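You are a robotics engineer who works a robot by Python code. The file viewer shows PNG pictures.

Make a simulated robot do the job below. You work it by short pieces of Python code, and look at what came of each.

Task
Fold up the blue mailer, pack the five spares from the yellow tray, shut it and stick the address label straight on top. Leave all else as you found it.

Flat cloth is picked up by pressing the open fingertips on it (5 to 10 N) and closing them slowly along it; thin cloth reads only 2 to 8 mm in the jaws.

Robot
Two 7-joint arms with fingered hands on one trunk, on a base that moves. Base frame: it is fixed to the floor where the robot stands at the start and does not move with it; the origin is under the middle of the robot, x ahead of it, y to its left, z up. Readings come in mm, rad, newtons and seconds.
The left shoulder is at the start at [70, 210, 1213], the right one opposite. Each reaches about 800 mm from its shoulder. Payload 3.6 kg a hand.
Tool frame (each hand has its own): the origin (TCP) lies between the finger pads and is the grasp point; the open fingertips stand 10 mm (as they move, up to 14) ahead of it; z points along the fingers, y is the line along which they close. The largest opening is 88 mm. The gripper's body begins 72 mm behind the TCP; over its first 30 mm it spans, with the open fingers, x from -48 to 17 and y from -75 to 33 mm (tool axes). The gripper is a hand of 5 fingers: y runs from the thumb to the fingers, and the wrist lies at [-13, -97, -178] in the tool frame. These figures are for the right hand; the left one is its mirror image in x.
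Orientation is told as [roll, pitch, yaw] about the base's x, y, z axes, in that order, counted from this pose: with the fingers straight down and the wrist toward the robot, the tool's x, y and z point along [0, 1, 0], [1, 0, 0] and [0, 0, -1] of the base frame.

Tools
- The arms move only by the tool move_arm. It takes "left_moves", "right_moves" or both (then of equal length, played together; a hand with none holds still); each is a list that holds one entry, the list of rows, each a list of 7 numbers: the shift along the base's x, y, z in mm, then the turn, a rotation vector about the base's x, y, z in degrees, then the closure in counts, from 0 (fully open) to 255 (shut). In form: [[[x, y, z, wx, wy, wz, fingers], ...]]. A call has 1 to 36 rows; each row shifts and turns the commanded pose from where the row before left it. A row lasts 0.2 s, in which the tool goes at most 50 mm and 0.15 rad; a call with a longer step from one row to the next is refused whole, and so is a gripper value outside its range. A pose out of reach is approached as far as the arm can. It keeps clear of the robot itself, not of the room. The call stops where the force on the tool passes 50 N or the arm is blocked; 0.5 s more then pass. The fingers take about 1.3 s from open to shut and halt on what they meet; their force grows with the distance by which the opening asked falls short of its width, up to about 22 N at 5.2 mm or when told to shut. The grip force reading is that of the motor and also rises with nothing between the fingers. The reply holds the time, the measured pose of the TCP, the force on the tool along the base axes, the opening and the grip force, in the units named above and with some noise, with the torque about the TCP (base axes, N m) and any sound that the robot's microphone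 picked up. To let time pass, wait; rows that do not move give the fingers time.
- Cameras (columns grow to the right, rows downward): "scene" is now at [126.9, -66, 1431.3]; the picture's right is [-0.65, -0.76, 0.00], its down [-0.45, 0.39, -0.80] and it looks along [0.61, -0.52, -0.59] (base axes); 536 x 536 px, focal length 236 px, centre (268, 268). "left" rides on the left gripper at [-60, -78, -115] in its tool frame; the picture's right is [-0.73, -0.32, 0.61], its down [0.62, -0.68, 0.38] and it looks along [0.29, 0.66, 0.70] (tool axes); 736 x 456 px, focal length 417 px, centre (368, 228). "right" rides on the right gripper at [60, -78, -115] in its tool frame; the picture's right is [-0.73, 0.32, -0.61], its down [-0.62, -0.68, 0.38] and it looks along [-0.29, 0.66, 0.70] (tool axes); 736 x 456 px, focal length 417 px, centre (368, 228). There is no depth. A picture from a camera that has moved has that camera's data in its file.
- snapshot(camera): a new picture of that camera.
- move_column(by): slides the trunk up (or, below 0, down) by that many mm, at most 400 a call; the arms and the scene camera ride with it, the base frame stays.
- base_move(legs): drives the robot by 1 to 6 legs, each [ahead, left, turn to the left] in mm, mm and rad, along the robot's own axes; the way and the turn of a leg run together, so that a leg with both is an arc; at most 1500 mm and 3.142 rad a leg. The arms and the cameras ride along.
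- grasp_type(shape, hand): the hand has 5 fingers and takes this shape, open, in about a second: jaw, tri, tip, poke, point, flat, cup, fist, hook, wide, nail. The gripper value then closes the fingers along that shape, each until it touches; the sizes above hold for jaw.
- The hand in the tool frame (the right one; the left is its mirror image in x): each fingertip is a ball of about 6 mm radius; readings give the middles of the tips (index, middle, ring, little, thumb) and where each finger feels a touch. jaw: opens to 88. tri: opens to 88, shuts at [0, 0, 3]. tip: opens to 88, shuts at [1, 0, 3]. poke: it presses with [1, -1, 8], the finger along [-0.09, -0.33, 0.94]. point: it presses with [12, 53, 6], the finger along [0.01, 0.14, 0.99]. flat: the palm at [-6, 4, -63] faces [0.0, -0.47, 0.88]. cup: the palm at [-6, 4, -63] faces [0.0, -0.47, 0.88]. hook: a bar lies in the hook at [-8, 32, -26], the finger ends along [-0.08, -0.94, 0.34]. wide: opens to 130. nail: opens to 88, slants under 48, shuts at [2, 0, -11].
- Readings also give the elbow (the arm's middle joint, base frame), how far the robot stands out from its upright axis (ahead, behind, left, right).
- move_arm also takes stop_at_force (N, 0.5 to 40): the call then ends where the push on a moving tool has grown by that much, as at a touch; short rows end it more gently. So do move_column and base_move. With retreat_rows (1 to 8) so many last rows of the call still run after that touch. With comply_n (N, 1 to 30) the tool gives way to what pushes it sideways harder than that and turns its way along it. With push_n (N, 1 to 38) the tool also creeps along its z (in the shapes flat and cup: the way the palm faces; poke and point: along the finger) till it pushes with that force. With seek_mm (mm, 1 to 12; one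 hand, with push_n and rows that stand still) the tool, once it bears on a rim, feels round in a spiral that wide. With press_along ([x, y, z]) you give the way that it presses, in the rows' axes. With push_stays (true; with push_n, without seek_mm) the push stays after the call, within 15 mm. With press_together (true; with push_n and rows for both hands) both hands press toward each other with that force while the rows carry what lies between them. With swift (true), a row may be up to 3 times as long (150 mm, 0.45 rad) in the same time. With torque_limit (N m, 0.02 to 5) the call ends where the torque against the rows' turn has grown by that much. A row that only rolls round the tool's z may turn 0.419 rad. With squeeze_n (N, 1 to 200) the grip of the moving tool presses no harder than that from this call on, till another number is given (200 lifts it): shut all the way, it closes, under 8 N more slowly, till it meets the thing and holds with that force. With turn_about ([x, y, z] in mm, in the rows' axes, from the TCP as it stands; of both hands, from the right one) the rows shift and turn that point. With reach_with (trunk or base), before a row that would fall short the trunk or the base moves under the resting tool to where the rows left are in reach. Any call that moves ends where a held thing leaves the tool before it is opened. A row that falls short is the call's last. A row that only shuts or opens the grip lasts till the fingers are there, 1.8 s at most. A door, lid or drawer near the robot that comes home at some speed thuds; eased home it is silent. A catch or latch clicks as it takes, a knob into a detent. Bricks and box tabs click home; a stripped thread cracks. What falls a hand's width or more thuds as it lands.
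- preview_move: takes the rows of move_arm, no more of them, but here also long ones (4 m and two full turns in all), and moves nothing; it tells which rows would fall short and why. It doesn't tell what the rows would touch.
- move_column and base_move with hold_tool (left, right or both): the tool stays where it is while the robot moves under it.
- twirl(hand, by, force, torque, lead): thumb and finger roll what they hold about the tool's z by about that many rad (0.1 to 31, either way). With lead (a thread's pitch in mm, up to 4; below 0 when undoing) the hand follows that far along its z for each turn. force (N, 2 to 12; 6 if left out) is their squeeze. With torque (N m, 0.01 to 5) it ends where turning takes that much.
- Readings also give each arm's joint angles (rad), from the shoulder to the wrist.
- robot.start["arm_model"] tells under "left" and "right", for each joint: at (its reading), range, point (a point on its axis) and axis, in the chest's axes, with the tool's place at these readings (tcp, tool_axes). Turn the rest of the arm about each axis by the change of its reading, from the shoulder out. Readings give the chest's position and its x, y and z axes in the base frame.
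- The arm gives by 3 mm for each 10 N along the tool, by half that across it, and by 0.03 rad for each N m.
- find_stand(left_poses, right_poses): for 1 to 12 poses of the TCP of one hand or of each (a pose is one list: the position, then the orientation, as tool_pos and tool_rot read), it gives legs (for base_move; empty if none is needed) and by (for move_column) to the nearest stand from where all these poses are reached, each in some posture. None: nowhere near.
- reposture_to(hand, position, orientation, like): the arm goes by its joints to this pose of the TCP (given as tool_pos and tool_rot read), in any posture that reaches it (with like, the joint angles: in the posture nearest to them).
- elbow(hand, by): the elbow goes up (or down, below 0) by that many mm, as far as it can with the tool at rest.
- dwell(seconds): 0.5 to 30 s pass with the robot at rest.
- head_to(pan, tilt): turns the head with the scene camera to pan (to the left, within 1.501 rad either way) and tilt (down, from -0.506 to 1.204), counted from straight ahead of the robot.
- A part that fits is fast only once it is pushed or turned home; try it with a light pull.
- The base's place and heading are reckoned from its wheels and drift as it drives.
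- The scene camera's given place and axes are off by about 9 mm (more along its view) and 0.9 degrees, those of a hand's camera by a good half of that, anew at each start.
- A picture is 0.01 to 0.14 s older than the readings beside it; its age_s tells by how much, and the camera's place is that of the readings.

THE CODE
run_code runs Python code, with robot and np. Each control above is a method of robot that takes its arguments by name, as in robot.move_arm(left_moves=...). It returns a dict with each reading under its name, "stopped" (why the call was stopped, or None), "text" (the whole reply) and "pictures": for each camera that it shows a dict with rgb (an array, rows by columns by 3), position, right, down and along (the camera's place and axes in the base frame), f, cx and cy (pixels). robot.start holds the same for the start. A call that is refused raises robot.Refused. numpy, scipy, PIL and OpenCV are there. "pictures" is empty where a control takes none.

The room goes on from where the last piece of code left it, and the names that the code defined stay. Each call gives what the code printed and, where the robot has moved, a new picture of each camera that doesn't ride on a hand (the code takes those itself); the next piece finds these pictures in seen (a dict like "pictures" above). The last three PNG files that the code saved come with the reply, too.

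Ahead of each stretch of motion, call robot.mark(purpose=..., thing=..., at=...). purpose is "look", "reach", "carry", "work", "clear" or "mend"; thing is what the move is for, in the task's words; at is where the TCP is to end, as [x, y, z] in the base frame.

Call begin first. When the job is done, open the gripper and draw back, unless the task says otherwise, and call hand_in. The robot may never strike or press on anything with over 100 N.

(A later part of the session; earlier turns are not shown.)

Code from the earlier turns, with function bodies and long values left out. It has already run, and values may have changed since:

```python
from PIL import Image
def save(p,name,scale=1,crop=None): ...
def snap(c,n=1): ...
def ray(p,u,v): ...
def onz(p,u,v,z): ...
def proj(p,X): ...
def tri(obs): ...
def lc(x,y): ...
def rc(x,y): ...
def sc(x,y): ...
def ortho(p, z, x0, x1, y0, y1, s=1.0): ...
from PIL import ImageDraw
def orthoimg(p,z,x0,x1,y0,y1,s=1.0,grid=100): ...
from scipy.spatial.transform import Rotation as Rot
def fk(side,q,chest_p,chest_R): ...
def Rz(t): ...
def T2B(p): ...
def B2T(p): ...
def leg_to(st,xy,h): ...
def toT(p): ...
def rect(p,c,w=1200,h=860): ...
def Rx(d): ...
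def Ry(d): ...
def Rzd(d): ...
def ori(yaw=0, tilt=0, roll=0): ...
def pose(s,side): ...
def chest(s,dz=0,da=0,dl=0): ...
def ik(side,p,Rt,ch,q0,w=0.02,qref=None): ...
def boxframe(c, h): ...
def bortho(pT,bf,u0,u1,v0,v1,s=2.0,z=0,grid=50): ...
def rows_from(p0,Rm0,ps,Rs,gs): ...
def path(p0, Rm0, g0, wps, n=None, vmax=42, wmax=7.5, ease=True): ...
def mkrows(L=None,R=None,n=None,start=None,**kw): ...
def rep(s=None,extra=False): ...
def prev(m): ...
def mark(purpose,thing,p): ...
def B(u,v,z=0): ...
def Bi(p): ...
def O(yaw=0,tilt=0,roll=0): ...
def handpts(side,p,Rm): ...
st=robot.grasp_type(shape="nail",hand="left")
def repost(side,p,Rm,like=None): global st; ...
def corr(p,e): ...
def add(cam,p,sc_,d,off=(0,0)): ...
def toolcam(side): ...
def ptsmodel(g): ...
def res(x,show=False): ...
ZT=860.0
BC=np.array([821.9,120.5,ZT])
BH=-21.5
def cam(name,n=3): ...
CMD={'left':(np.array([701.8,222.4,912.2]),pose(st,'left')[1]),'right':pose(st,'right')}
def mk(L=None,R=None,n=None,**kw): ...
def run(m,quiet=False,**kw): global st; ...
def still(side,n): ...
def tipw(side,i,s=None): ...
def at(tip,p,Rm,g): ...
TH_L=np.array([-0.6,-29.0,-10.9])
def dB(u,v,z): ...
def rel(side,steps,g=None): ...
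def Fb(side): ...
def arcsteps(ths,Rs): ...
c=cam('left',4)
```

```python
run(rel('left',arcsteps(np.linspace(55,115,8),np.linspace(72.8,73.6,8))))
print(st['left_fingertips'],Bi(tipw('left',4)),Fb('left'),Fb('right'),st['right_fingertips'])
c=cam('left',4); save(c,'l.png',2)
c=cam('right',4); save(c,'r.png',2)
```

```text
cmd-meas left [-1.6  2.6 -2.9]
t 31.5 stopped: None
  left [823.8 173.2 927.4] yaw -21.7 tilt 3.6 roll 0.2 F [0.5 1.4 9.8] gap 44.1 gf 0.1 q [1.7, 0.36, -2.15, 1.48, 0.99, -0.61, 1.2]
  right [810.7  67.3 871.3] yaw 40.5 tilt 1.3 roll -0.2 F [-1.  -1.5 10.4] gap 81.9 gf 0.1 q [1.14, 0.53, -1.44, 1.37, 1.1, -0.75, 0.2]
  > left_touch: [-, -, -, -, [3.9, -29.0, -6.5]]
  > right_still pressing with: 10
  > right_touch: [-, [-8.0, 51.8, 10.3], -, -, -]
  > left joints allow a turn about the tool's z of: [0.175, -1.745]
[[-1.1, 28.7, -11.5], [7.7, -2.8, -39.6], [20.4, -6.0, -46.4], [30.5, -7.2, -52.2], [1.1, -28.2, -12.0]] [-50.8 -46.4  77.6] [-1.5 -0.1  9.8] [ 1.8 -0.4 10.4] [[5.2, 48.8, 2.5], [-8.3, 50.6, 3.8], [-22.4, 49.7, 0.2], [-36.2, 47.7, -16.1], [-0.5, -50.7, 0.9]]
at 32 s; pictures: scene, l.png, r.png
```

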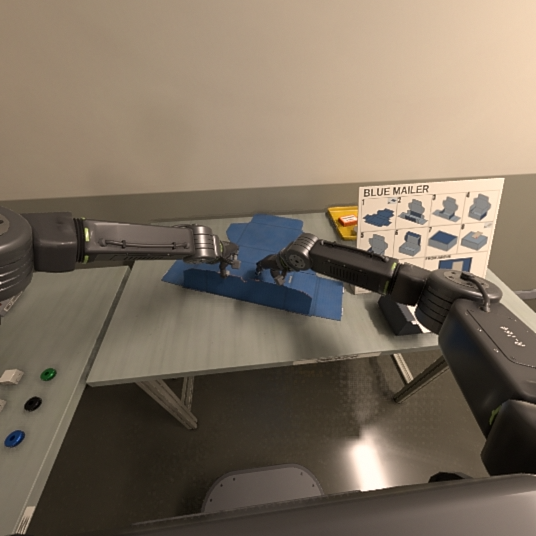

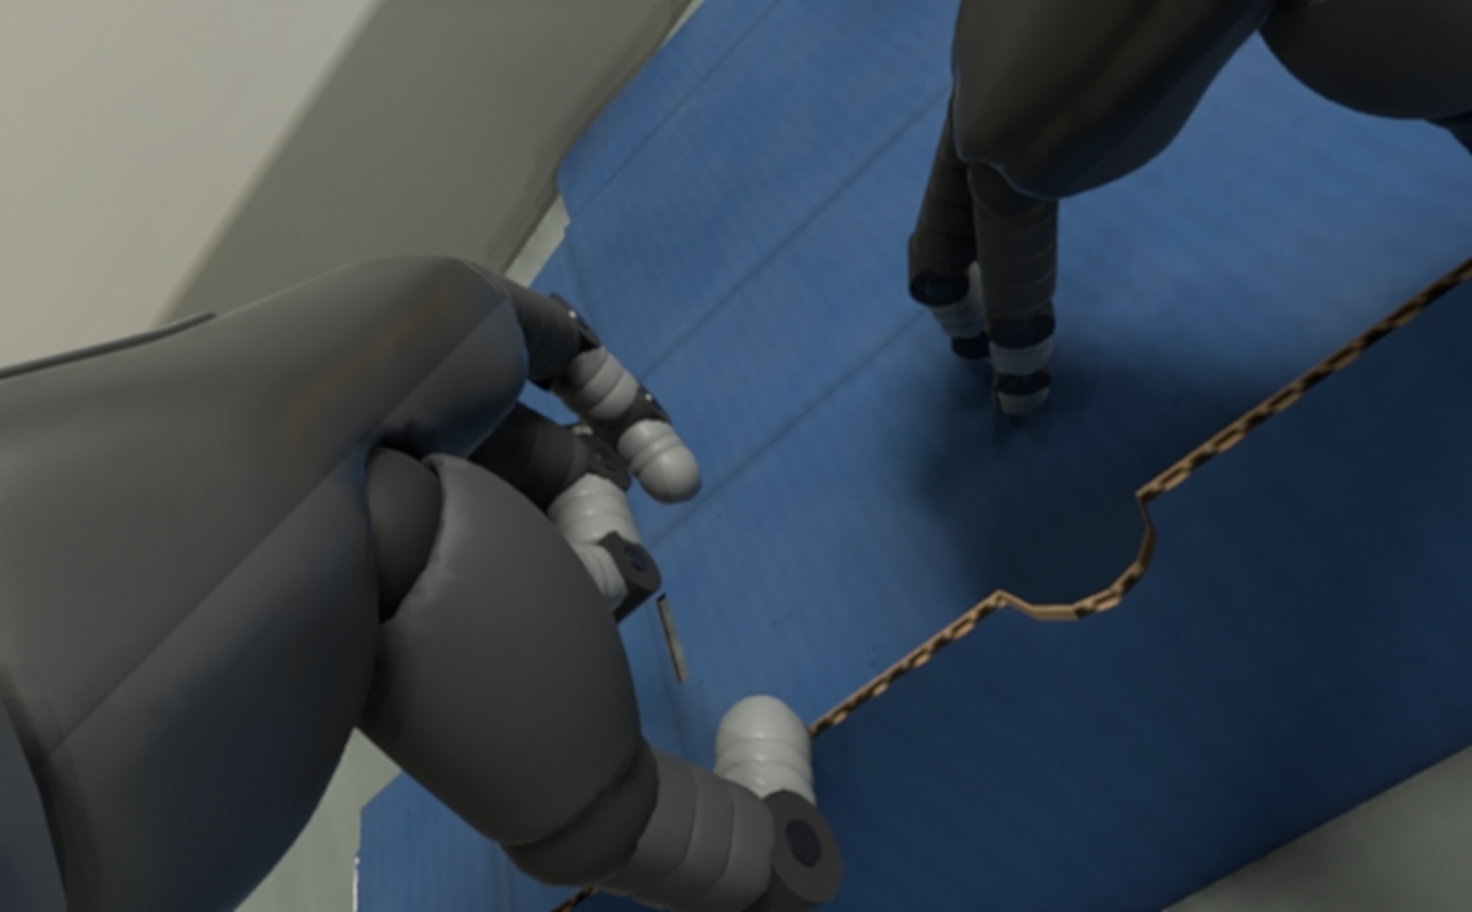

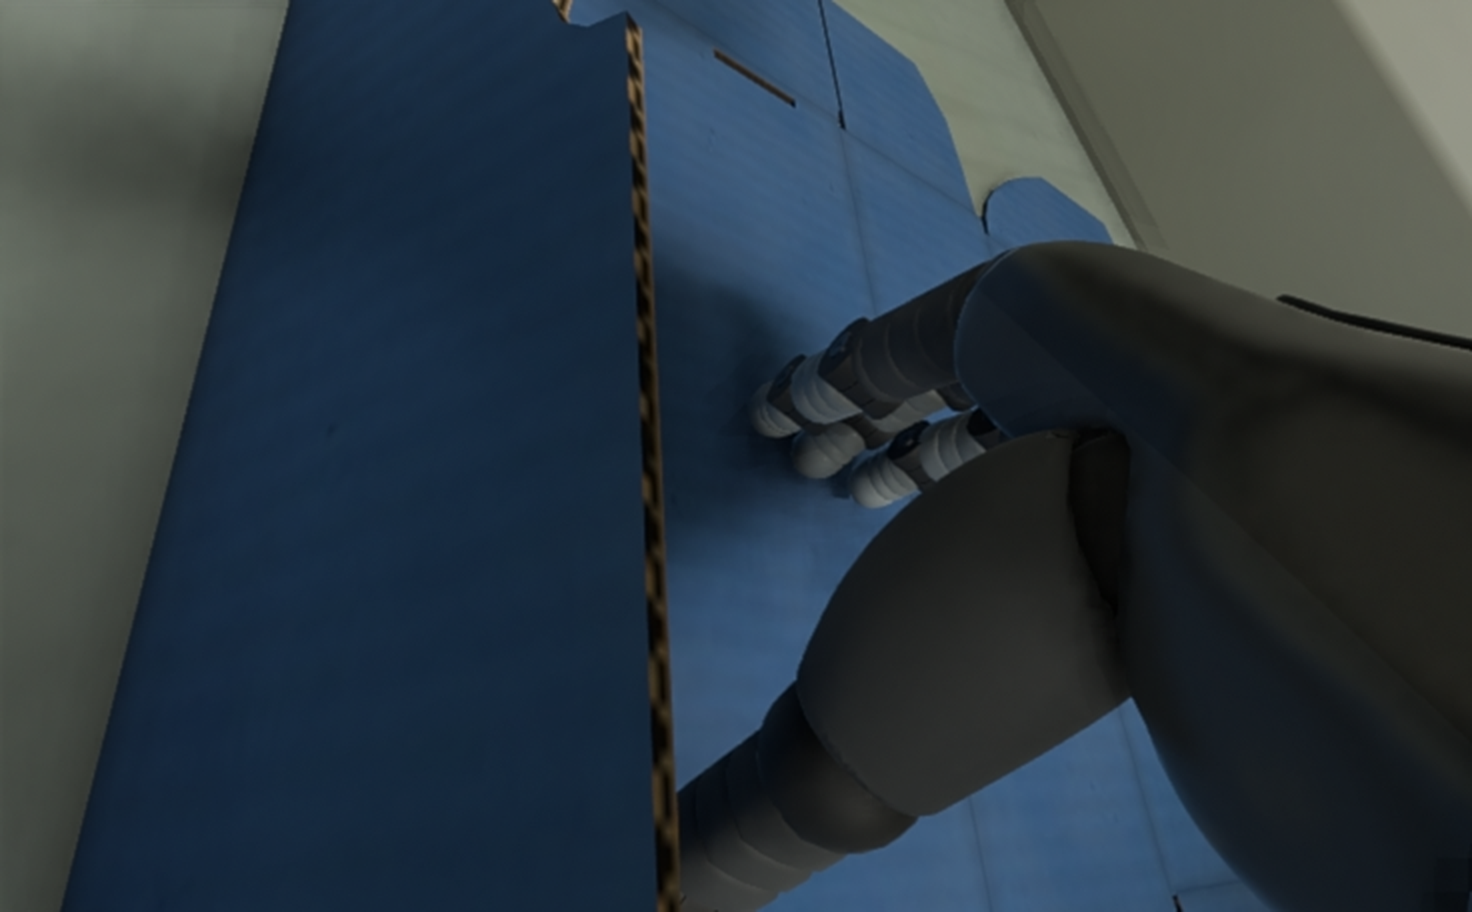

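```python
print(Bi(tri([(cam('left'),1141/2,494/2),(cam('right'),632/2,16/2)])[0]))
run({'left_moves':[rel('left',arcsteps(np.linspace(115,93,4),np.linspace(73.6,75.4,4)))['left_moves'][0]+still('left',3)['left_moves'][0]]})
print(st['left_fingertips'],Bi(tipw('left',4)),Fb('left'),Fb('right'))
cl=cam('left',4); save(cl,'l.png',2)
cr=cam('right',4); save(cr,'r.png',2)
```

```text
[ 11.  -47.9  72.5]
  cmd-meas left [-2.8  1.5  2. ]
t 34.1 stopped: None
  left [799.7 184.1 931. ] yaw -21.6 tilt 4.0 roll 0.1 F [-0.2  0.1  0.2] gap 43.6 gf 0.2 q [1.71, 0.44, -2.13, 1.62, 0.88, -0.67, 1.29]
  right [810.9  67.7 871. ] yaw 40.8 tilt 1.1 roll -0.1 F [-1.5 -1.7  8.4] gap 81.8 gf 0.1 q [1.14, 0.53, -1.44, 1.38, 1.1, -0.76, 0.2]
  > left_mean force: [0.14, 0.41, 0.51]
  > right_mean force: [-2.22, -0.49, 10.61]
  > right_still pressing with: 10
  > right_touch: [-, [-8.0, 51.8, 9.4], -, -, -]
  > left joints allow a turn about the tool's z of: [0.349, -1.745]
[[-1.1, 28.7, -11.5], [7.7, -2.8, -39.6], [20.4, -6.0, -46.4], [30.5, -7.2, -52.2], [0.4, -29.4, -11.4]] [-51.5 -74.1  80.3] [-0.1 -0.2  0.2] [ 2.2 -0.8  8.4]
at 37 s; pictures: scene, l.png, r.png
```

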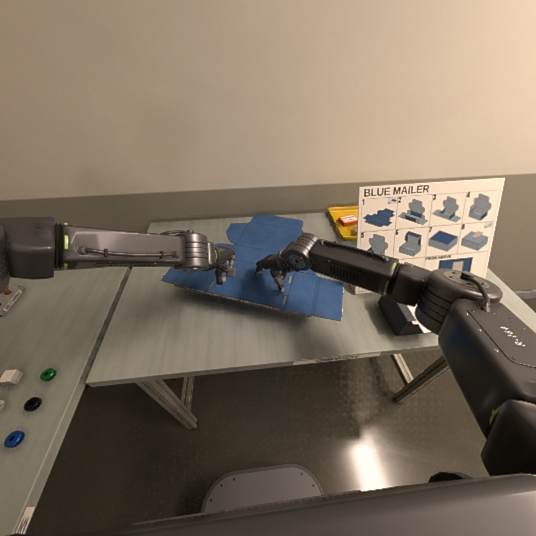

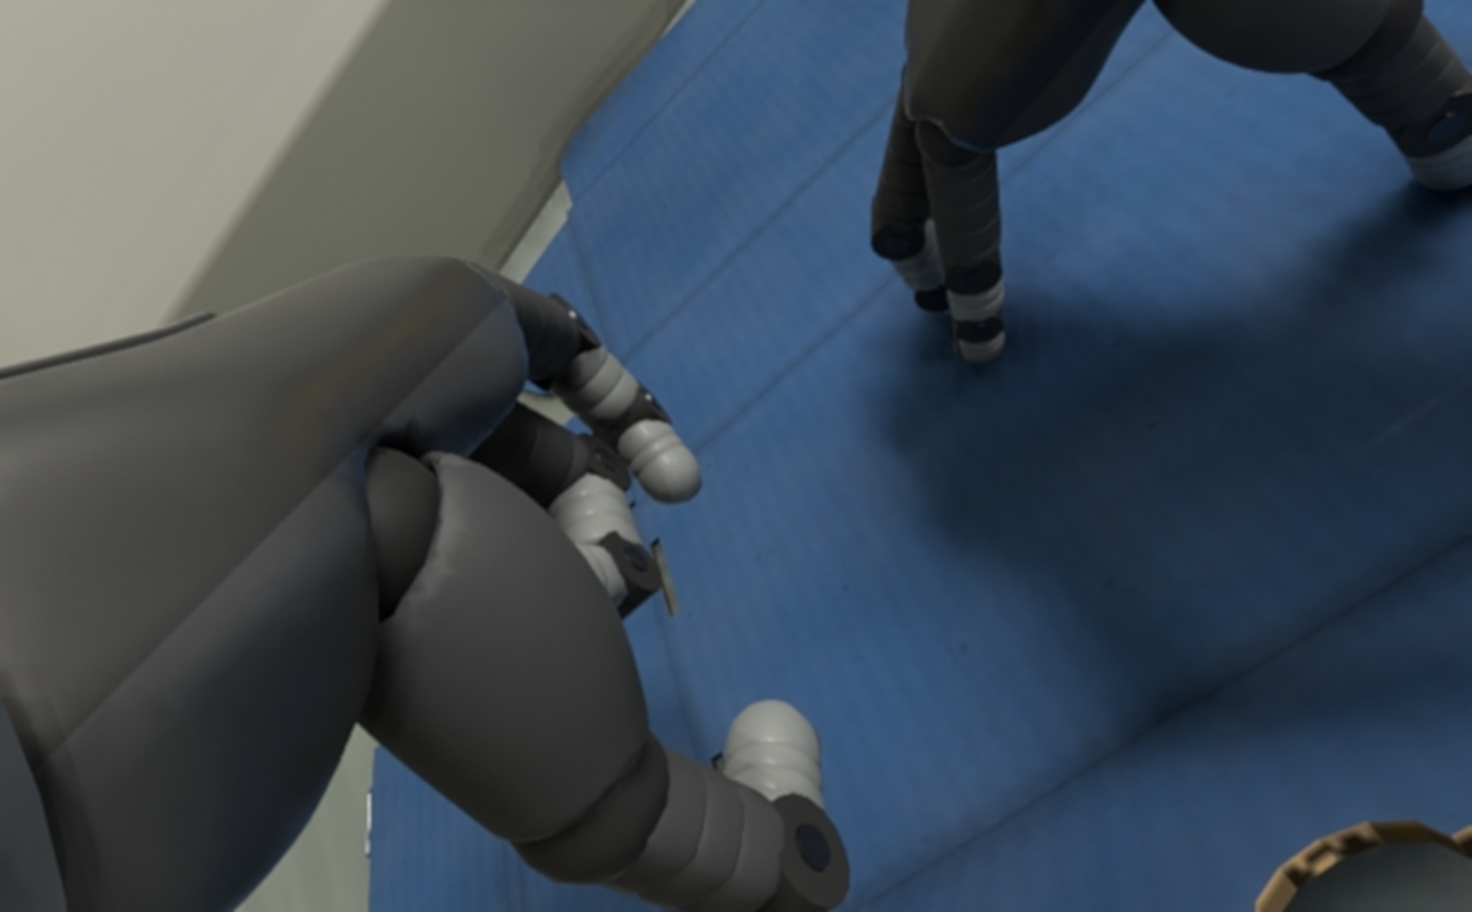

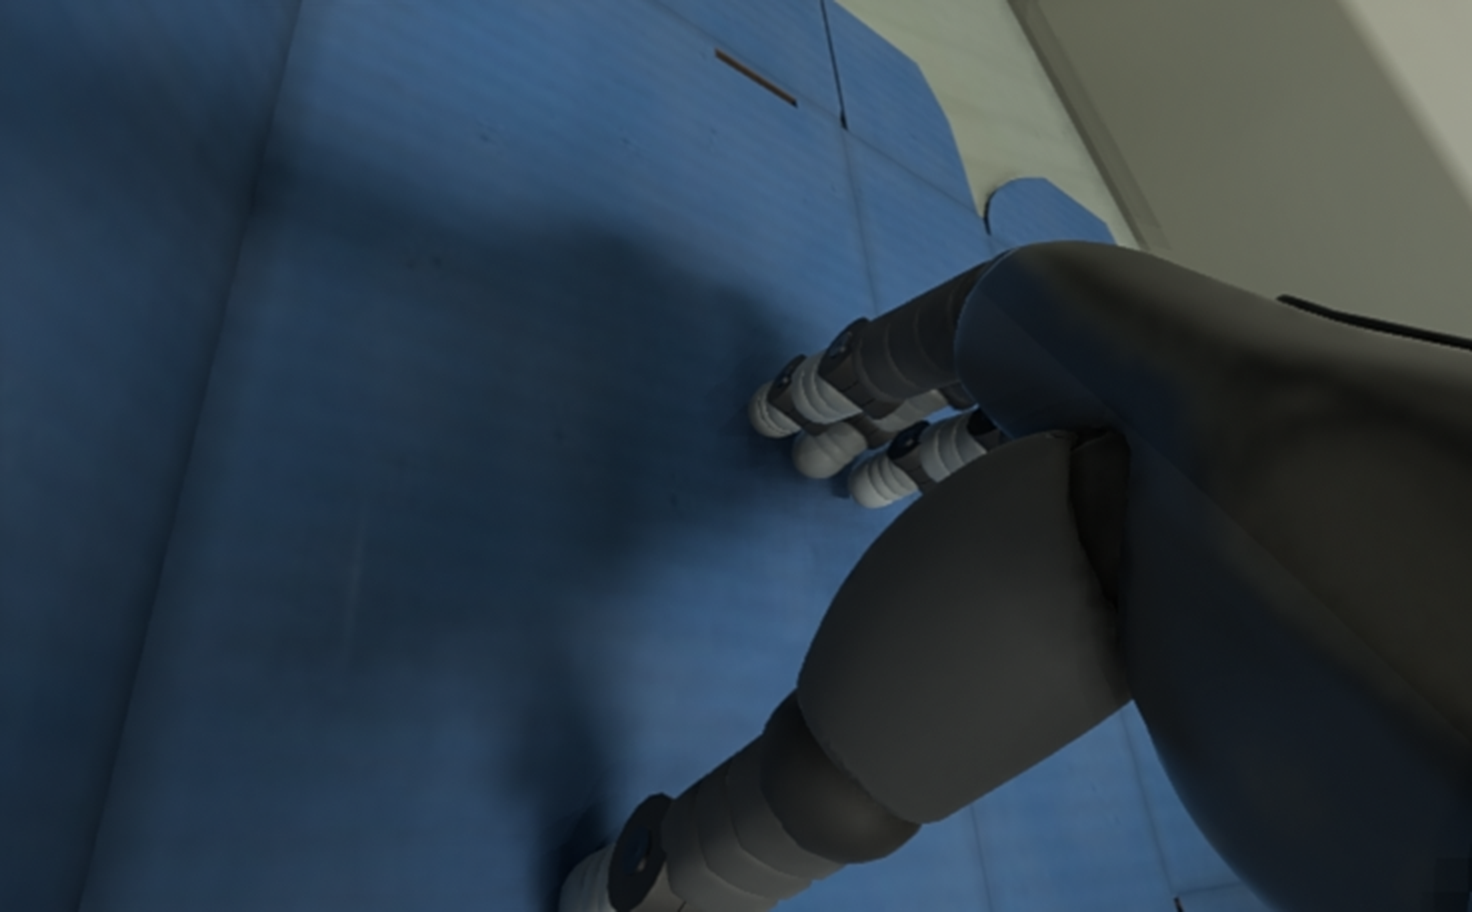

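```python
def onplane(p,x,y,axis,val):
    o,d=ray(p,x,y); c,M=boxframe(BC,BH); o=M.T@(o-c); d=M.T@d
    return o+d*(val-o[axis])/d[axis]
print('notch bottom',onplane(cl,1372/2,823/2,0,0))
print('crease',onplane(cl,1160/2,722/2,2,1.9),onplane(cl,1440/2,552/2,2,1.9),onplane(cr,255/2,190/2,2,1.9),onplane(cr,115/2,770/2,2,1.9))
print('slot',onplane(cr,757/2,78/2,2,1.9))
# blank model for overlays
def blank(ang):
    # ang: dict of fold angles (deg); returns dict of polygons in box coordinates
    g=lambda k:np.radians(ang.get(k,0)); out={}
    def fr(o,e1,e2,n): return (np.array(o,float),np.array(e1,float),np.array(e2,float),np.array(n,float))
    def child(F,org,along,outw,a):
        o,e1,e2,n=F; O_=o+org[0]*e1+org[1]*e2; A=along[0]*e1+along[1]*e2; W=outw[0]*e1+outw[1]*e2
        return (O_,A,W*np.cos(a)+n*np.sin(a),n*np.cos(a)-W*np.sin(a))
    def poly(F,pts): return np.array([F[0]+x*F[1]+y*F[2] for x,y in pts])
    base=fr((0,0,1),(1,0,0),(0,1,0),(0,0,1)); out['base']=poly(base,[(-119,-76),(119,-76),(119,76),(-119,76)])
    ear=[(2,0),(2,68),(5,71),(56,71),(70,46),(73,0)]
    Ff=child(base,(0,-76),(1,0),(0,-1),g('front')); out['front']=poly(Ff,[(-117,0),(117,0),(117,75),(11,75),(8,67),(0,64),(-8,67),(-11,75),(-117,75)])
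    Fk=child(base,(0,76),(1,0),(0,1),g('back')); out['back']=poly(Fk,[(-117,0),(117,0),(117,75),(-117,75)])
    Fl=child(Fk,(0,75),(1,0),(0,1),g('lid')); out['lid']=poly(Fl,[(-109.5,0),(109.5,0),(109.5,148),(-109.5,148)])
    Ft=child(Fl,(0,148),(1,0),(0,1),g('tuck')); out['tuck']=poly(Ft,[(-104.5,0),(104.5,0),(104.5,48),(99,62),(85,68),(-85,68),(-99,62),(-104.5,48),(-104.5,0)])
    for s,nm in [(1,'R'),(-1,'L')]:
        out['earF'+nm]=poly(child(Ff,(s*117,0),(0,1),(s,0),g('earF'+nm)),ear)
        out['earB'+nm]=poly(child(Fk,(s*117,0),(0,1),(s,0),g('earB'+nm)),ear)
        out['dust'+nm]=poly(child(Fl,(s*109.5,0),(0,1),(s,0),g('dust'+nm)),[(1,0),(4,12),(13,28),(30,45),(62,65),(118,65),(141,0)])
        Fo=child(base,(s*119,0),(0,1),(s,0),g('out'+nm)); out['out'+nm]=poly(Fo,[(-77,0),(77,0),(77,76),(-77,76)])
        Fs=child(Fo,(0,76),(1,0),(0,1),g('in'+nm)/2); Fi=child(Fs,(0,6),(1,0),(0,1),g('in'+nm)/2)
        out['in'+nm]=poly(Fi,[(-72.5,0),(72.5,0),(70.2,73.5),(54,73.5),(53,76),(29,76),(28,73.5),(-28,73.5),(-29,76),(-53,76),(-54,73.5),(-70.2,73.5)])
    return out
def overlay(p,ang,name,scale=2,crop=None,pts=None,col='yellow'):
    im=Image.fromarray(p['rgb']); crop=crop or (0,0,im.width,im.height)
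    im=im.crop(crop); im=im.resize((int(im.width*scale),int(im.height*scale)),Image.LANCZOS); d=ImageDraw.Draw(im)
    c,M=boxframe(BC,BH)
    if ang is not None:
      for k,P_ in blank(ang).items():
        W=c+P_@M.T
        for i in range(len(W)):
            seg=np.linspace(W[i],W[(i+1)%len(W)],12); ok=(seg-p['position'])@p['along']>20
            uv=(proj(p,seg[ok])-crop[:2])*scale
            if len(uv)>1: d.line([tuple(x) for x in uv],fill=col,width=1)
    for X in (pts if pts is not None else []):
        x,y=(proj(p,X)-crop[:2])*scale; d.ellipse([x-3,y-3,x+3,y+3],outline='red')
    im.save(name)
cs=cam('scene',6)
BC=BC+dB(0,2,0)
overlay(cs,dict(front=58),'s.png',6,(150,205,360,345))
```

```text
notch bottom [   0.   -58.5 -303.6]
crease [-14.2 -74.5   1.9] [ 41.7 -74.4   1.9] [ -4.7 -75.2   1.9] [ 82.3 -74.5   1.9]
slot [-113.6   40.3    1.9]
at 41 s; pictures: s.png
```

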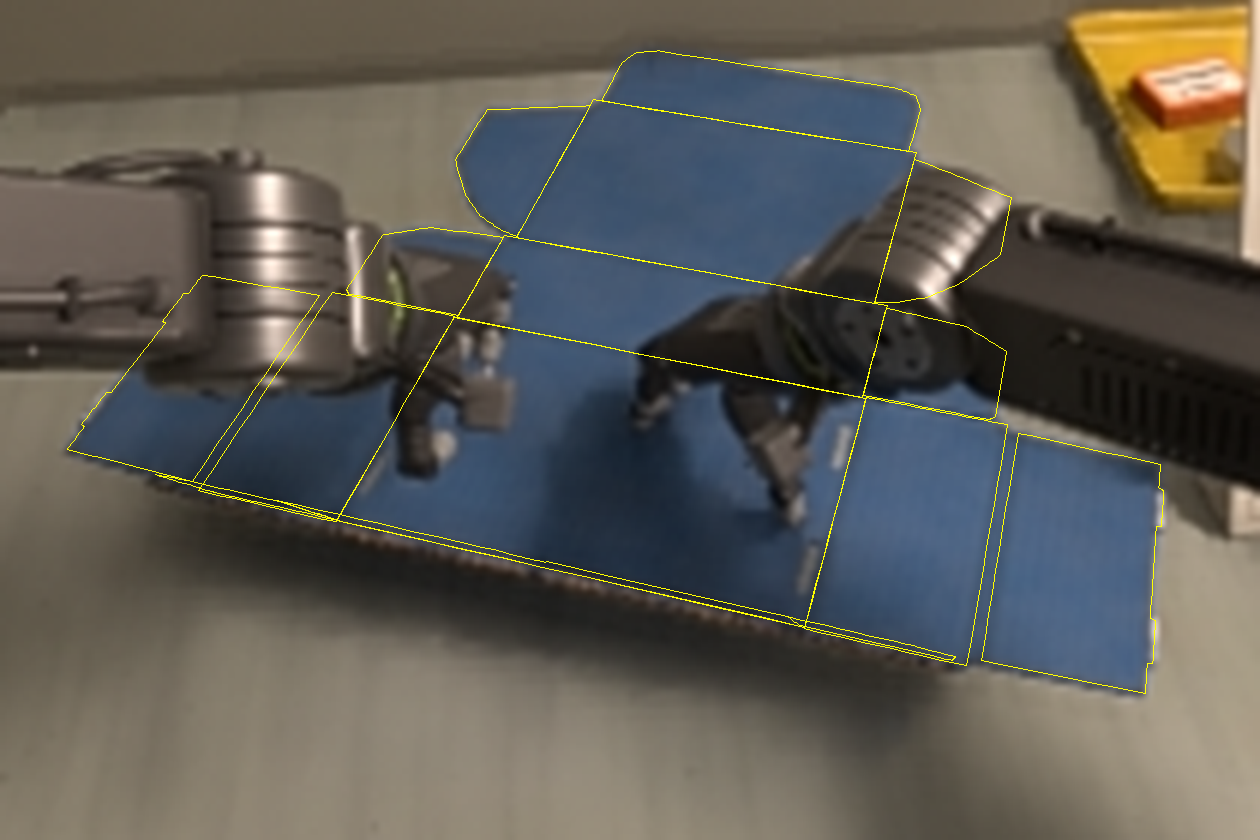

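```python
cl=cam('left',4)
for a in (45,48,51,54,57):
    W=blank(dict(front=a))['front'][3:8]; print(a,[ (proj(cl,B(*w))*2).round().tolist() for w in W])
overlay(cl,dict(front=50),'l.png',2)
```

```text
45 [[1557.0, 939.0], [1480.0, 899.0], [1396.0, 914.0], [1343.0, 963.0], [1350.0, 1031.0]]
48 [[1530.0, 907.0], [1458.0, 874.0], [1377.0, 891.0], [1323.0, 939.0], [1326.0, 1001.0]]
51 [[1502.0, 875.0], [1435.0, 847.0], [1356.0, 867.0], [1302.0, 914.0], [1300.0, 971.0]]
54 [[1473.0, 842.0], [1412.0, 820.0], [1336.0, 842.0], [1281.0, 888.0], [1275.0, 939.0]]
57 [[1444.0, 808.0], [1388.0, 793.0], [1315.0, 818.0], [1259.0, 861.0], [1249.0, 907.0]]
at 44 s; pictures: l.png
```

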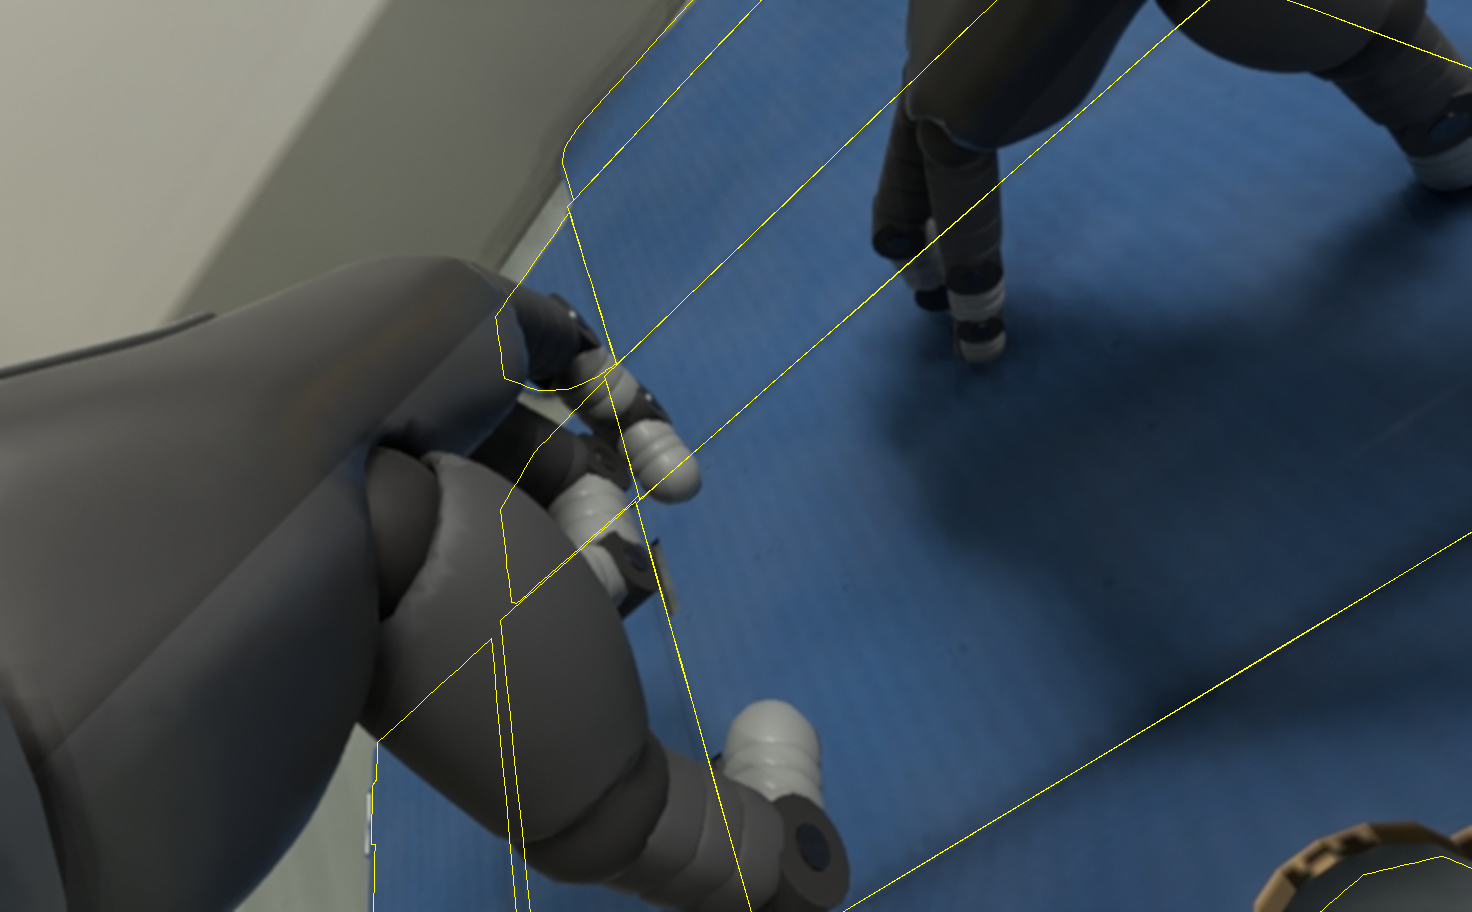

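```python
def fwall(th,r,off):
    t=np.radians(th); return B(-51,-76-r*np.cos(t)-off*np.sin(t),1+r*np.sin(t)-off*np.cos(t))
CMD['right']=pose(st,'right'); 
tipM=np.array([-8.3,50.6,3.8]); pM=tipw('right',1)
Rr=Rzd(28)@CMD['right'][1]
mark("work","hold down the floor of the blue mailer",at(tipM,pM,Rr,0)[0])
run(mk(R=[at(tipM,pM,Rzd(14)@CMD['right'][1],0),at(tipM,pM,Rr,0)]),push_n=12,push_stays=True)
CMD['left']=pose(st,'left')
mark("work","front wall of the blue mailer",at(TH_L,fwall(147,63,8),O(0,4),125)[0])
w=[at(TH_L,B(-51,-118,78),O(0,4),125),at(TH_L,B(-51,-136,64),O(0,4),125),at(TH_L,fwall(48,64,8),O(0,4),125)]+[at(TH_L,fwall(t,63,8),O(0,4),125) for t in (62,80,98,115,131,147)]
m=mk(L=w,vmax=16); m['left_moves'][0]+=still('left',4)['left_moves'][0]
print(len(m['left_moves'][0]))
run(m)
print(st['left_fingertips'],Bi(tipw('left',4)),Fb('left'),Fb('right'))
cl=cam('left',3); overlay(cl,dict(front=147),'l.png',2)
```

```text
cmd-meas right [0.2 0.2 0.6]
t 45.8 stopped: None
  left [799.9 184.  930.4] yaw -21.6 tilt 4.0 roll 0.1 F [-0.9  0.7  0.7] gap 43.6 gf 0.1 q [1.71, 0.44, -2.13, 1.62, 0.88, -0.67, 1.29]
  right [828.3  49.  871.3] yaw 68.4 tilt 1.4 roll -0.3 F [-1.  -0.9 10.2] gap 81.9 gf 0.1 q [1.13, 0.43, -1.3, 1.01, 1.68, -0.92, -0.84]
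  > right_still pressing with: 12
  > right_touch: [-, [-8.5, 53.1, 9.2], -, -, [-0.3, -51.9, 6.0]]
  > right joints allow a turn about the tool's z of: [2.618, -0.524]
17
  cmd-meas left [ 3.9 -1.9 -4.9]
t 50.1 stopped: None
  left [840.8 168.8 898.1] yaw -21.2 tilt 3.8 roll 0.2 F [-15.2   6.   10.9] gap 44.9 gf 0.0 q [1.62, 0.29, -2.15, 1.32, 1.02, -0.56, 1.15]
  right [828.2  51.3 872.1] yaw 68.2 tilt 1.2 roll -0.5 F [ 4.2  1.3 10.7] gap 79.5 gf 0.1 q [1.14, 0.42, -1.3, 1.0, 1.68, -0.92, -0.84]
  > left_mean force: [-9.73, 10.35, 11.25]
  > left_touch: [-, -, -, -, [3.1, -26.6, -4.6]]
  > right_mean force: [3.44, -1.35, 10.82]
  > right_still pressing with: 12
  > right_touch: [-, [-7.0, 50.8, 8.0], -, -, [2.2, -50.3, 7.2]]
  > left joints allow a turn about the tool's z of: [0.175, -1.571]
[[-1.1, 28.7, -11.5], [7.7, -2.8, -39.6], [20.4, -6.0, -46.4], [30.5, -7.2, -52.2], [0.1, -30.4, -10.5]] [-51.8 -33.2  46.6] [  0.  -16.3  10.9] [-2.7  3.5 10.7]
at 51 s; pictures: scene, l.png
```

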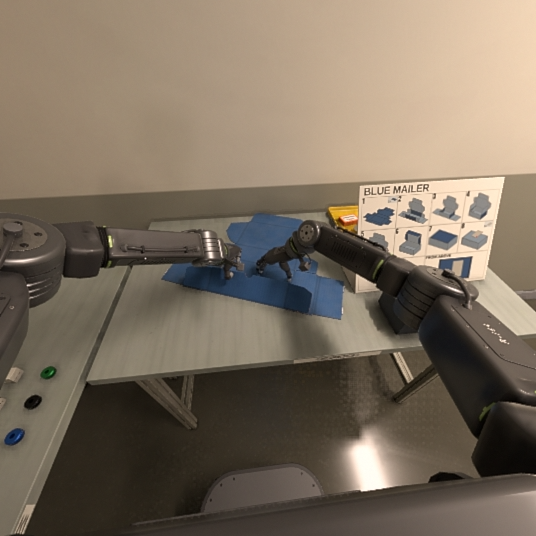

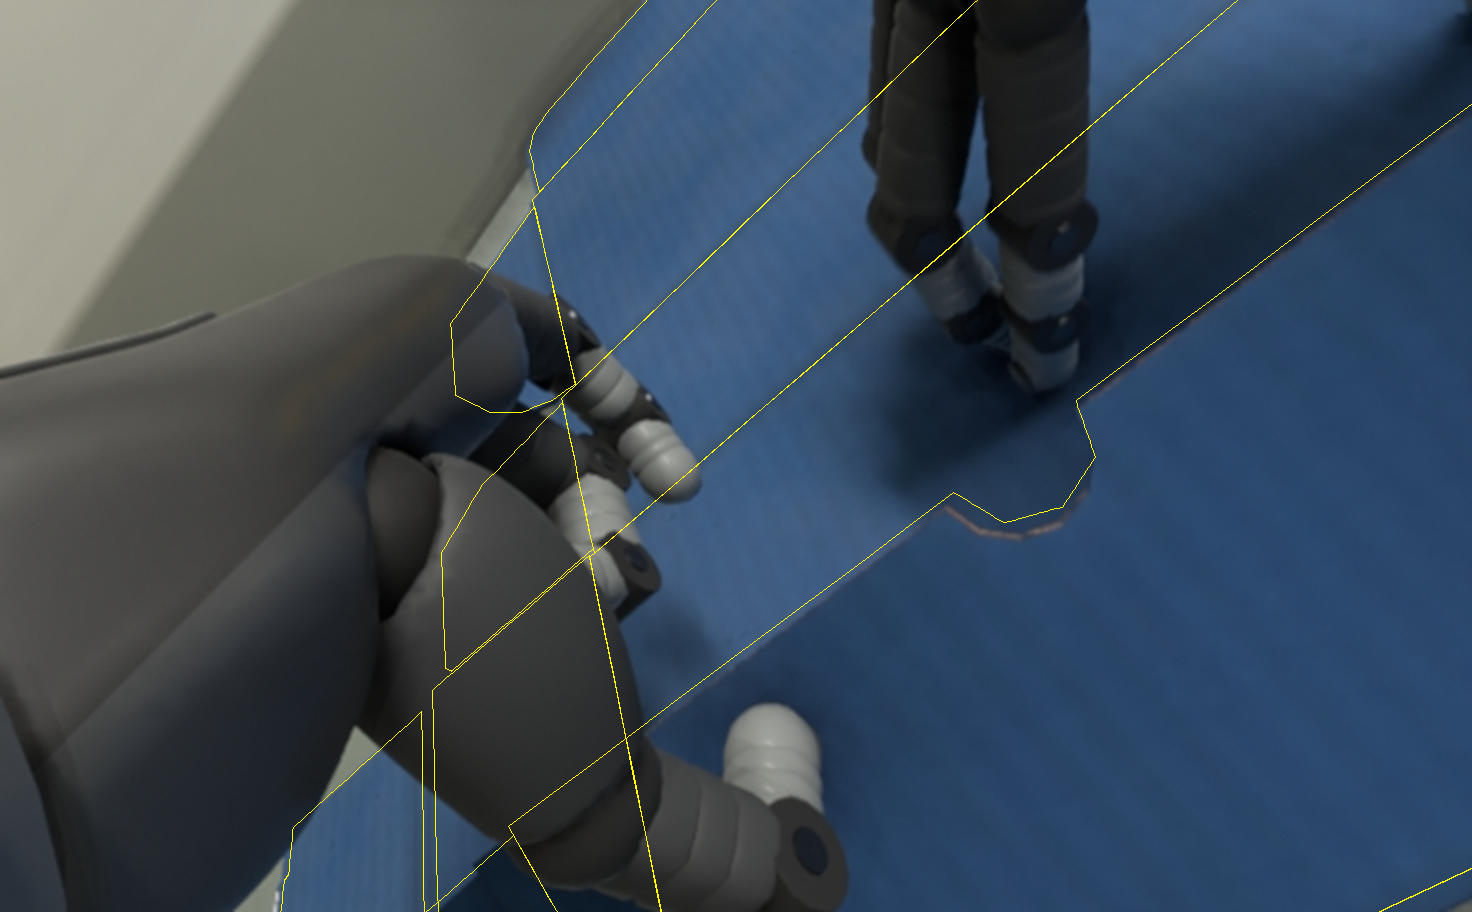

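```python
def fitang(p,key,obs2,lo,hi,ang={},sc=2):
    best=None
    for a in np.arange(lo,hi,0.5):
        A=dict(ang);A[key]=a;bl=blank(A)
        e=np.mean([np.linalg.norm(proj(p,B(*bl[k][i]))*sc-np.array(uv)) for k,i,uv in obs2])
        if best is None or e<best[1]: best=(a,e)
    return best
print(fitang(cl,'front',[('front',7,(945,508)),('front',3,(1076,403))],120,160))
w=[at(TH_L,fwall(t,63,8),O(0,4),125) for t in (131,115,98,82,68)]
run(mk(L=w,vmax=14))
print(st['left_fingertips'],Bi(tipw('left',4)),Fb('left'),Fb('right'))
cl=cam('left',3); overlay(cl,dict(front=80),'l.png',2)
cs=cam('scene',4); overlay(cs,dict(front=80),'s.png',6,(150,205,360,345))
```

```text
(np.float64(135.0), np.float64(4.647407680064907))
  cmd-meas left [ 0.1 -0.1 -1. ]
t 55.3 stopped: None
  left [770.6 196.2 908.6] yaw -21.2 tilt 4.3 roll 0.2 F [1.  0.5 0.4] gap 44.6 gf 0.1 q [1.69, 0.5, -2.15, 1.75, 0.73, -0.71, 1.42]
  right [826.6  48.3 870.9] yaw 68.6 tilt 1.1 roll -0.3 F [-2.4 -0.4 12.4] gap 79.1 gf 0.1 q [1.15, 0.44, -1.3, 1.03, 1.67, -0.93, -0.82]
  > right_still pressing with: 12
  > right_touch: [-, [-8.4, 52.9, 10.2], -, -, [-1.1, -45.7, 8.2]]
  > left joints allow a turn about the tool's z of: [0.524, -1.92]
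[[-1.1, 28.7, -11.5], [7.7, -2.8, -39.6], [20.4, -6.0, -46.4], [30.5, -7.2, -52.2], [0.2, -29.6, -11.3]] [ -51.6 -107.8   57.7] [-0.8  0.7  0.4] [ 1.3 -2.1 12.4]
at 59 s; pictures: scene, l.png, s.png
```

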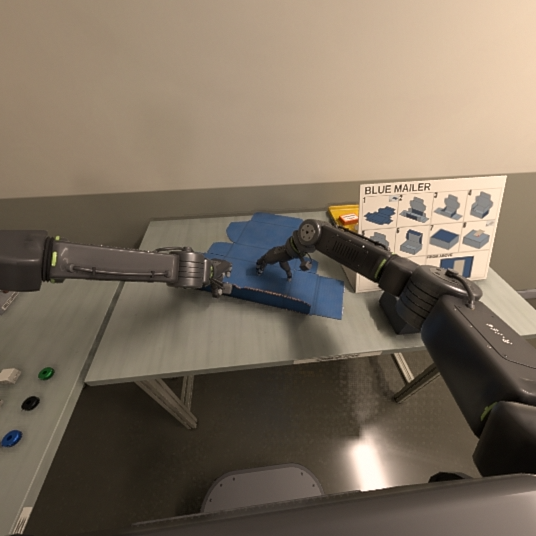

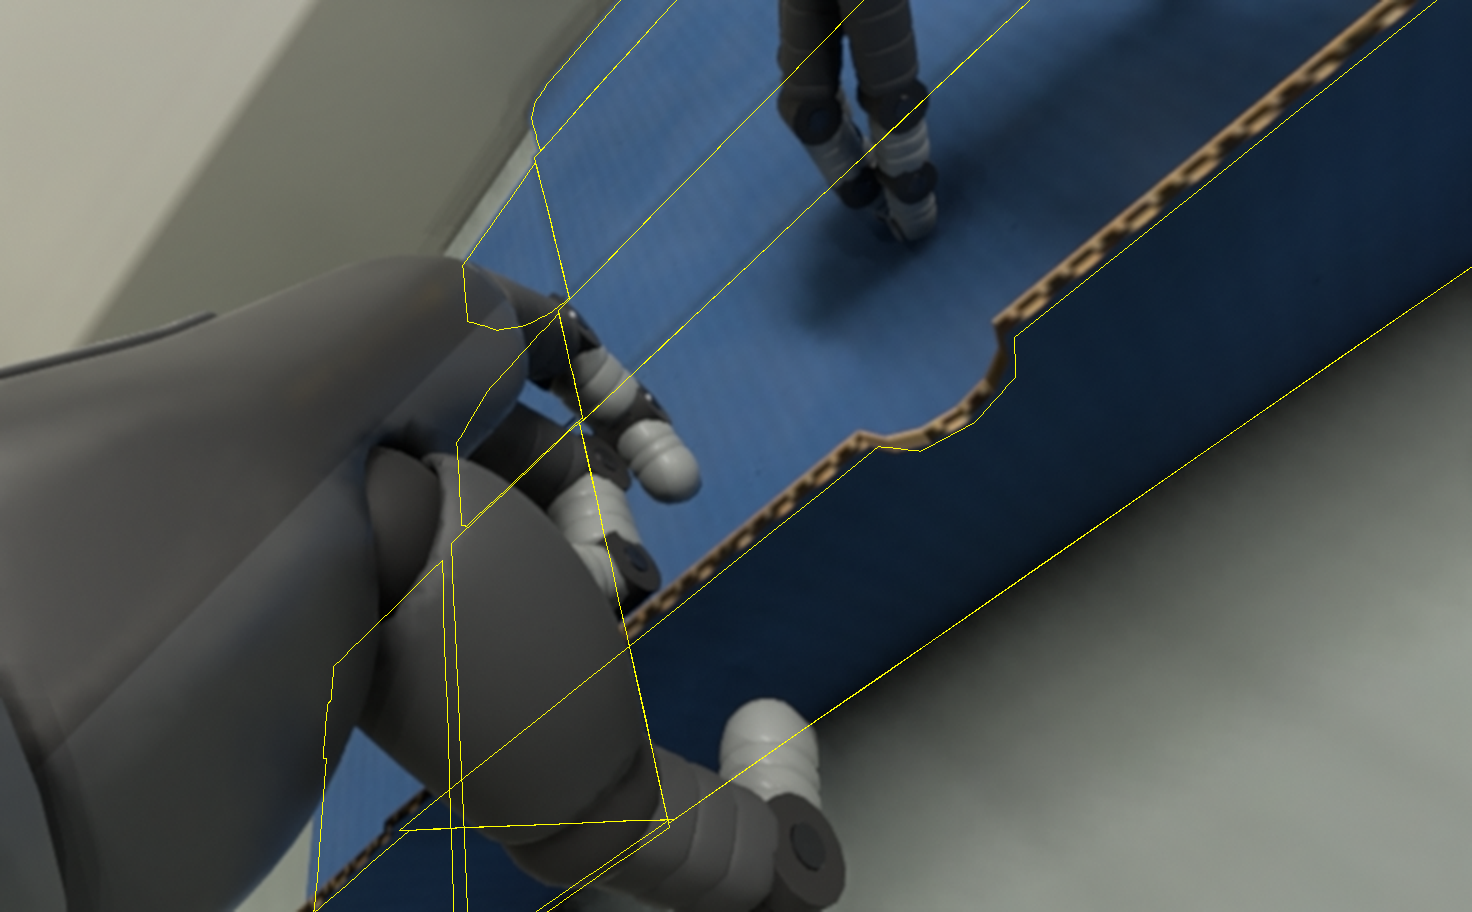

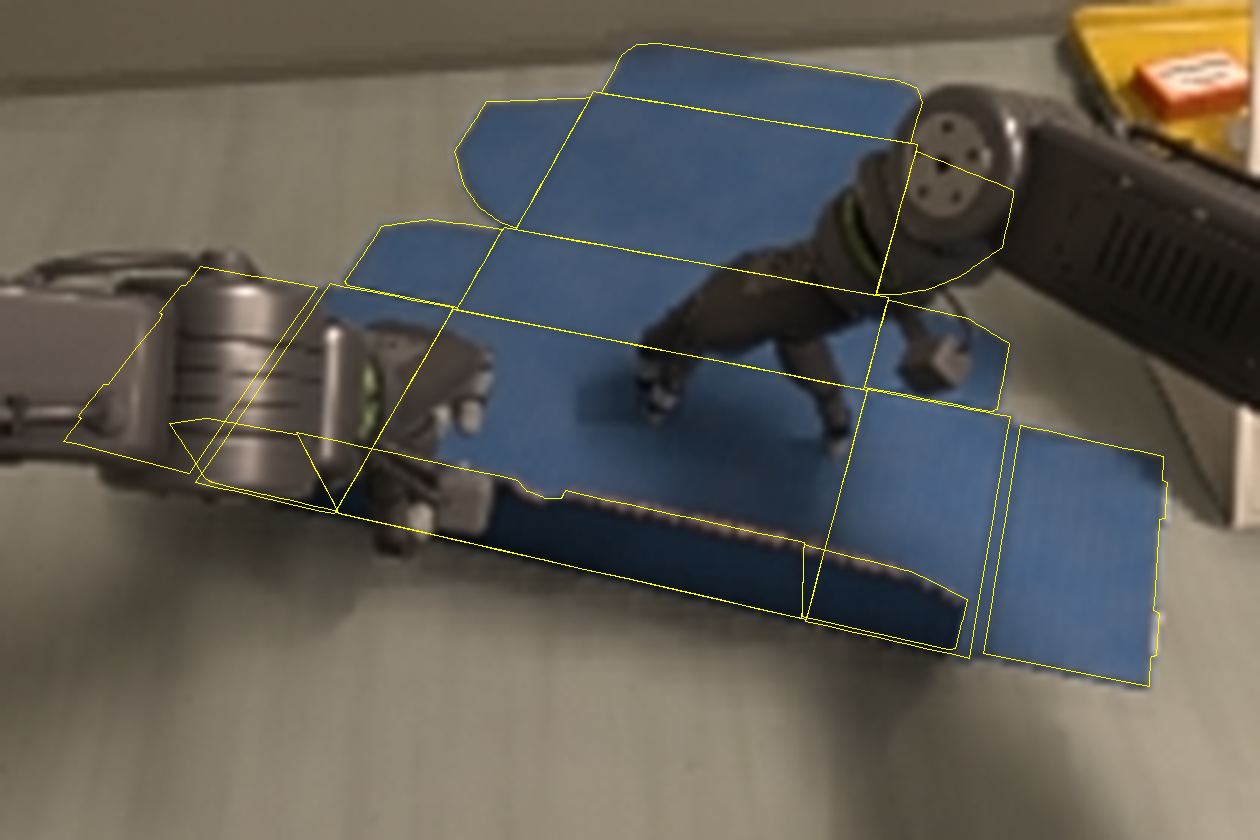

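```python
BC0=BC.copy(); BC1=np.array([688,215,ZT])
def Ru(d):
    c,M=boxframe(BC,BH); return Rot.from_rotvec(M[:,0]*np.radians(d)).as_matrix()
def Rv(d):
    c,M=boxframe(BC,BH); return Rot.from_rotvec(M[:,1]*np.radians(d)).as_matrix()
POKE_R=np.array([1,-1,2.]); PIN_L=np.array([-2,0,-11.]); IX_L=np.array([-1.1,28.7,-11.5])
def bwall(th,r,off,u=100):
    t=np.radians(th); return B(u,76+r*np.cos(t)+off*np.sin(t),1+r*np.sin(t)-off*np.cos(t))
def chk(side,wps,names=None,ch=None):
    q=np.array(st[side+'_joint angles'])
    for i,w in enumerate(wps):
        q,e,mg,pts=ik(side,w[0],w[1],ch or chest(st),q)
        print(side[0],i,'tcp',w[0],np.round(q,2).tolist(),'err %.1f m %.2f j%d'%(e,mg.min(),mg.argmin()+1),'elb',pts[3],'wr',pts[5])
BC=BC1
chk('left',[at(PIN_L,fwall(81,62,0),O(0,9),255),at(PIN_L,fwall(55,62,0),O(0,20),255),at(IX_L,fwall(18,60,-7),O(0,4),125),at(PIN_L,B(-15,-30,8),Ru(12)@O(-90,0),125)])
chk('right',[at(POKE_R,B(235,125,75),O(90,0),0),at(POKE_R,B(170,112,68),Ru(-30)@O(90,30),0),at(POKE_R,bwall(70,68,7),Ru(-55)@O(90,44),0),at(POKE_R,bwall(100,68,7),Ru(-40)@O(90,44),0),at(POKE_R,bwall(135,68,7),Ru(-15)@O(90,44),0)])
BC=BC0
```

```text
l 0 tcp [629.3 295.1 911.4] [1.19, 1.14, -1.72, 2.37, 0.32, -0.95, 1.25] err 0.0 m 0.15 j4 elb [ 416.7  615.5 1147.9] wr [ 518.9  352.  1071.8]
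l 1 tcp [607.1 303.8 901.5] [0.76, 1.25, -1.48, 2.43, -0.13, -0.87, 1.38] err 0.0 m 0.08 j4 elb [ 363.4  630.1 1120.1] wr [ 470.4  371.1 1035.4]
l 2 tcp [559.4 321.6 872.7] [0.69, 1.27, -1.41, 2.47, 0.21, -0.97, 1.15] err 0.0 m 0.04 j4 elb [ 354.   633.5 1122. ] wr [ 462.5  373.3 1043.3]
l 3 tcp [669.5 238.4 857.7] [1.11, 0.79, -1.5, 1.68, 1.79, -0.91, -1.35] err 0.0 m 0.50 j6 elb [ 489.   545.4 1106.4] wr [ 681.9  337.5 1034.2]
r 0 tcp [719.5 -48.9 937. ] [1.15, 0.97, -1.3, 1.71, 1.68, -0.96, -0.61] err 0.0 m 0.45 j6 elb [ 456.2 -310.3 1137. ] wr [ 695.7 -143.7 1114.8]
r 1 tcp [731.7  14.9 929.4] [0.7, 0.71, -0.76, 1.35, 2.11, -1.05, -0.82] err 0.0 m 0.36 j6 elb [ 449.  -256.1 1034.6] wr [ 727.6 -169.2 1014.4]
r 2 tcp [751.7  81.7 922.9] [0.55, 0.39, -0.49, 1.17, 2.05, -1.07, -0.58] err 0.0 m 0.34 j6 elb [ 448.8 -177.2  978.4] wr [ 733.8 -118.9  947.3]
r 3 tcp [719.2  94.5 930.2] [0.42, 0.44, -0.45, 1.46, 1.91, -0.97, -0.65] err 0.0 m 0.45 j6 elb [ 414.5 -190.5  962.2] wr [ 693.7 -103.1  968.4]
r 4 tcp [683.1 108.7 915.8] [0.26, 0.47, -0.45, 1.72, 1.74, -0.83, -0.93] err 0.0 m 0.59 j6 elb [ 372.  -200.2  947.2] wr [638.2 -81.2 971. ]
at 59 s; pictures: none, as the robot has not moved
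```

```python
mark("reach","front wall of the blue mailer",at(PIN_L,fwall(81,62,0),O(0,9),255)[0])
w=at(PIN_L,fwall(81.5,62,0),O(0,9),125)
m=mk(L=[w],n=2); m['left_moves'][0].append([0,0,0,0,0,0,255])
run(m,squeeze_n=8)
print(st['left_fingertips'])
mark("clear","floor of the blue mailer",CMD['right'][0]+[0,0,60])
st=robot.move_column(by=60,hold_tool='left'); rep()
CMD['right']=pose(st,'right')
print(CMD['left'][0]-pose(st,'left')[0])
cl=cam('left',3); overlay(cl,dict(front=81),'l.png',2)
```

```text
cmd-meas left [-0.4  0.  -0.1]
t 62.2 stopped: None
  left [765.9 199.6 911.6] yaw -21.1 tilt 8.9 roll 0.2 F [1.3 1.2 0.5] gap 0.0 gf 8.1 q [1.64, 0.56, -2.11, 1.83, 0.54, -0.76, 1.52]
  right [827.   48.6 870.7] yaw 68.7 tilt 1.4 roll -0.3 F [-4.  -1.6 11.7] gap 78.0 gf 0.0 q [1.14, 0.44, -1.3, 1.02, 1.68, -0.93, -0.84]
  > left_touch: [[-6.8, -3.1, -7.1], -, -, -, [-2.0, -6.1, -12.4]]
  > right_still pressing with: 12
  > right_touch: [-, [-7.9, 52.1, 9.6], -, -, [1.0, -47.2, 6.5]]
  > left joints allow a turn about the tool's z of: [0.698, -2.269]
[[-5.3, 2.0, -11.0], [7.7, -2.8, -43.7], [20.8, -6.2, -50.5], [30.0, -6.1, -54.8], [-1.7, -9.8, -12.8]]
t 63.9 stopped: None
  left [766.7 200.7 912.1] yaw -21.1 tilt 8.9 roll 0.1 F [-0.   0.5  1.1] gap 0.0 gf 8.0 q [1.48, 0.53, -2.1, 1.71, 0.37, -0.72, 1.59]
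  right [828.3  48.1 923.5] yaw 68.4 tilt 0.2 roll 0.0 F [-0.6 -0.2 -0.5] gap 83.1 gf 0.1 q [1.14, 0.43, -1.32, 1.0, 1.68, -0.92, -0.83]
  > left_touch: [[-6.6, -3.1, -7.3], -, -, -, [-1.9, -6.1, -11.1]]
[-1.2 -1.1 -0.6]
at 64 s; pictures: scene, l.png
```

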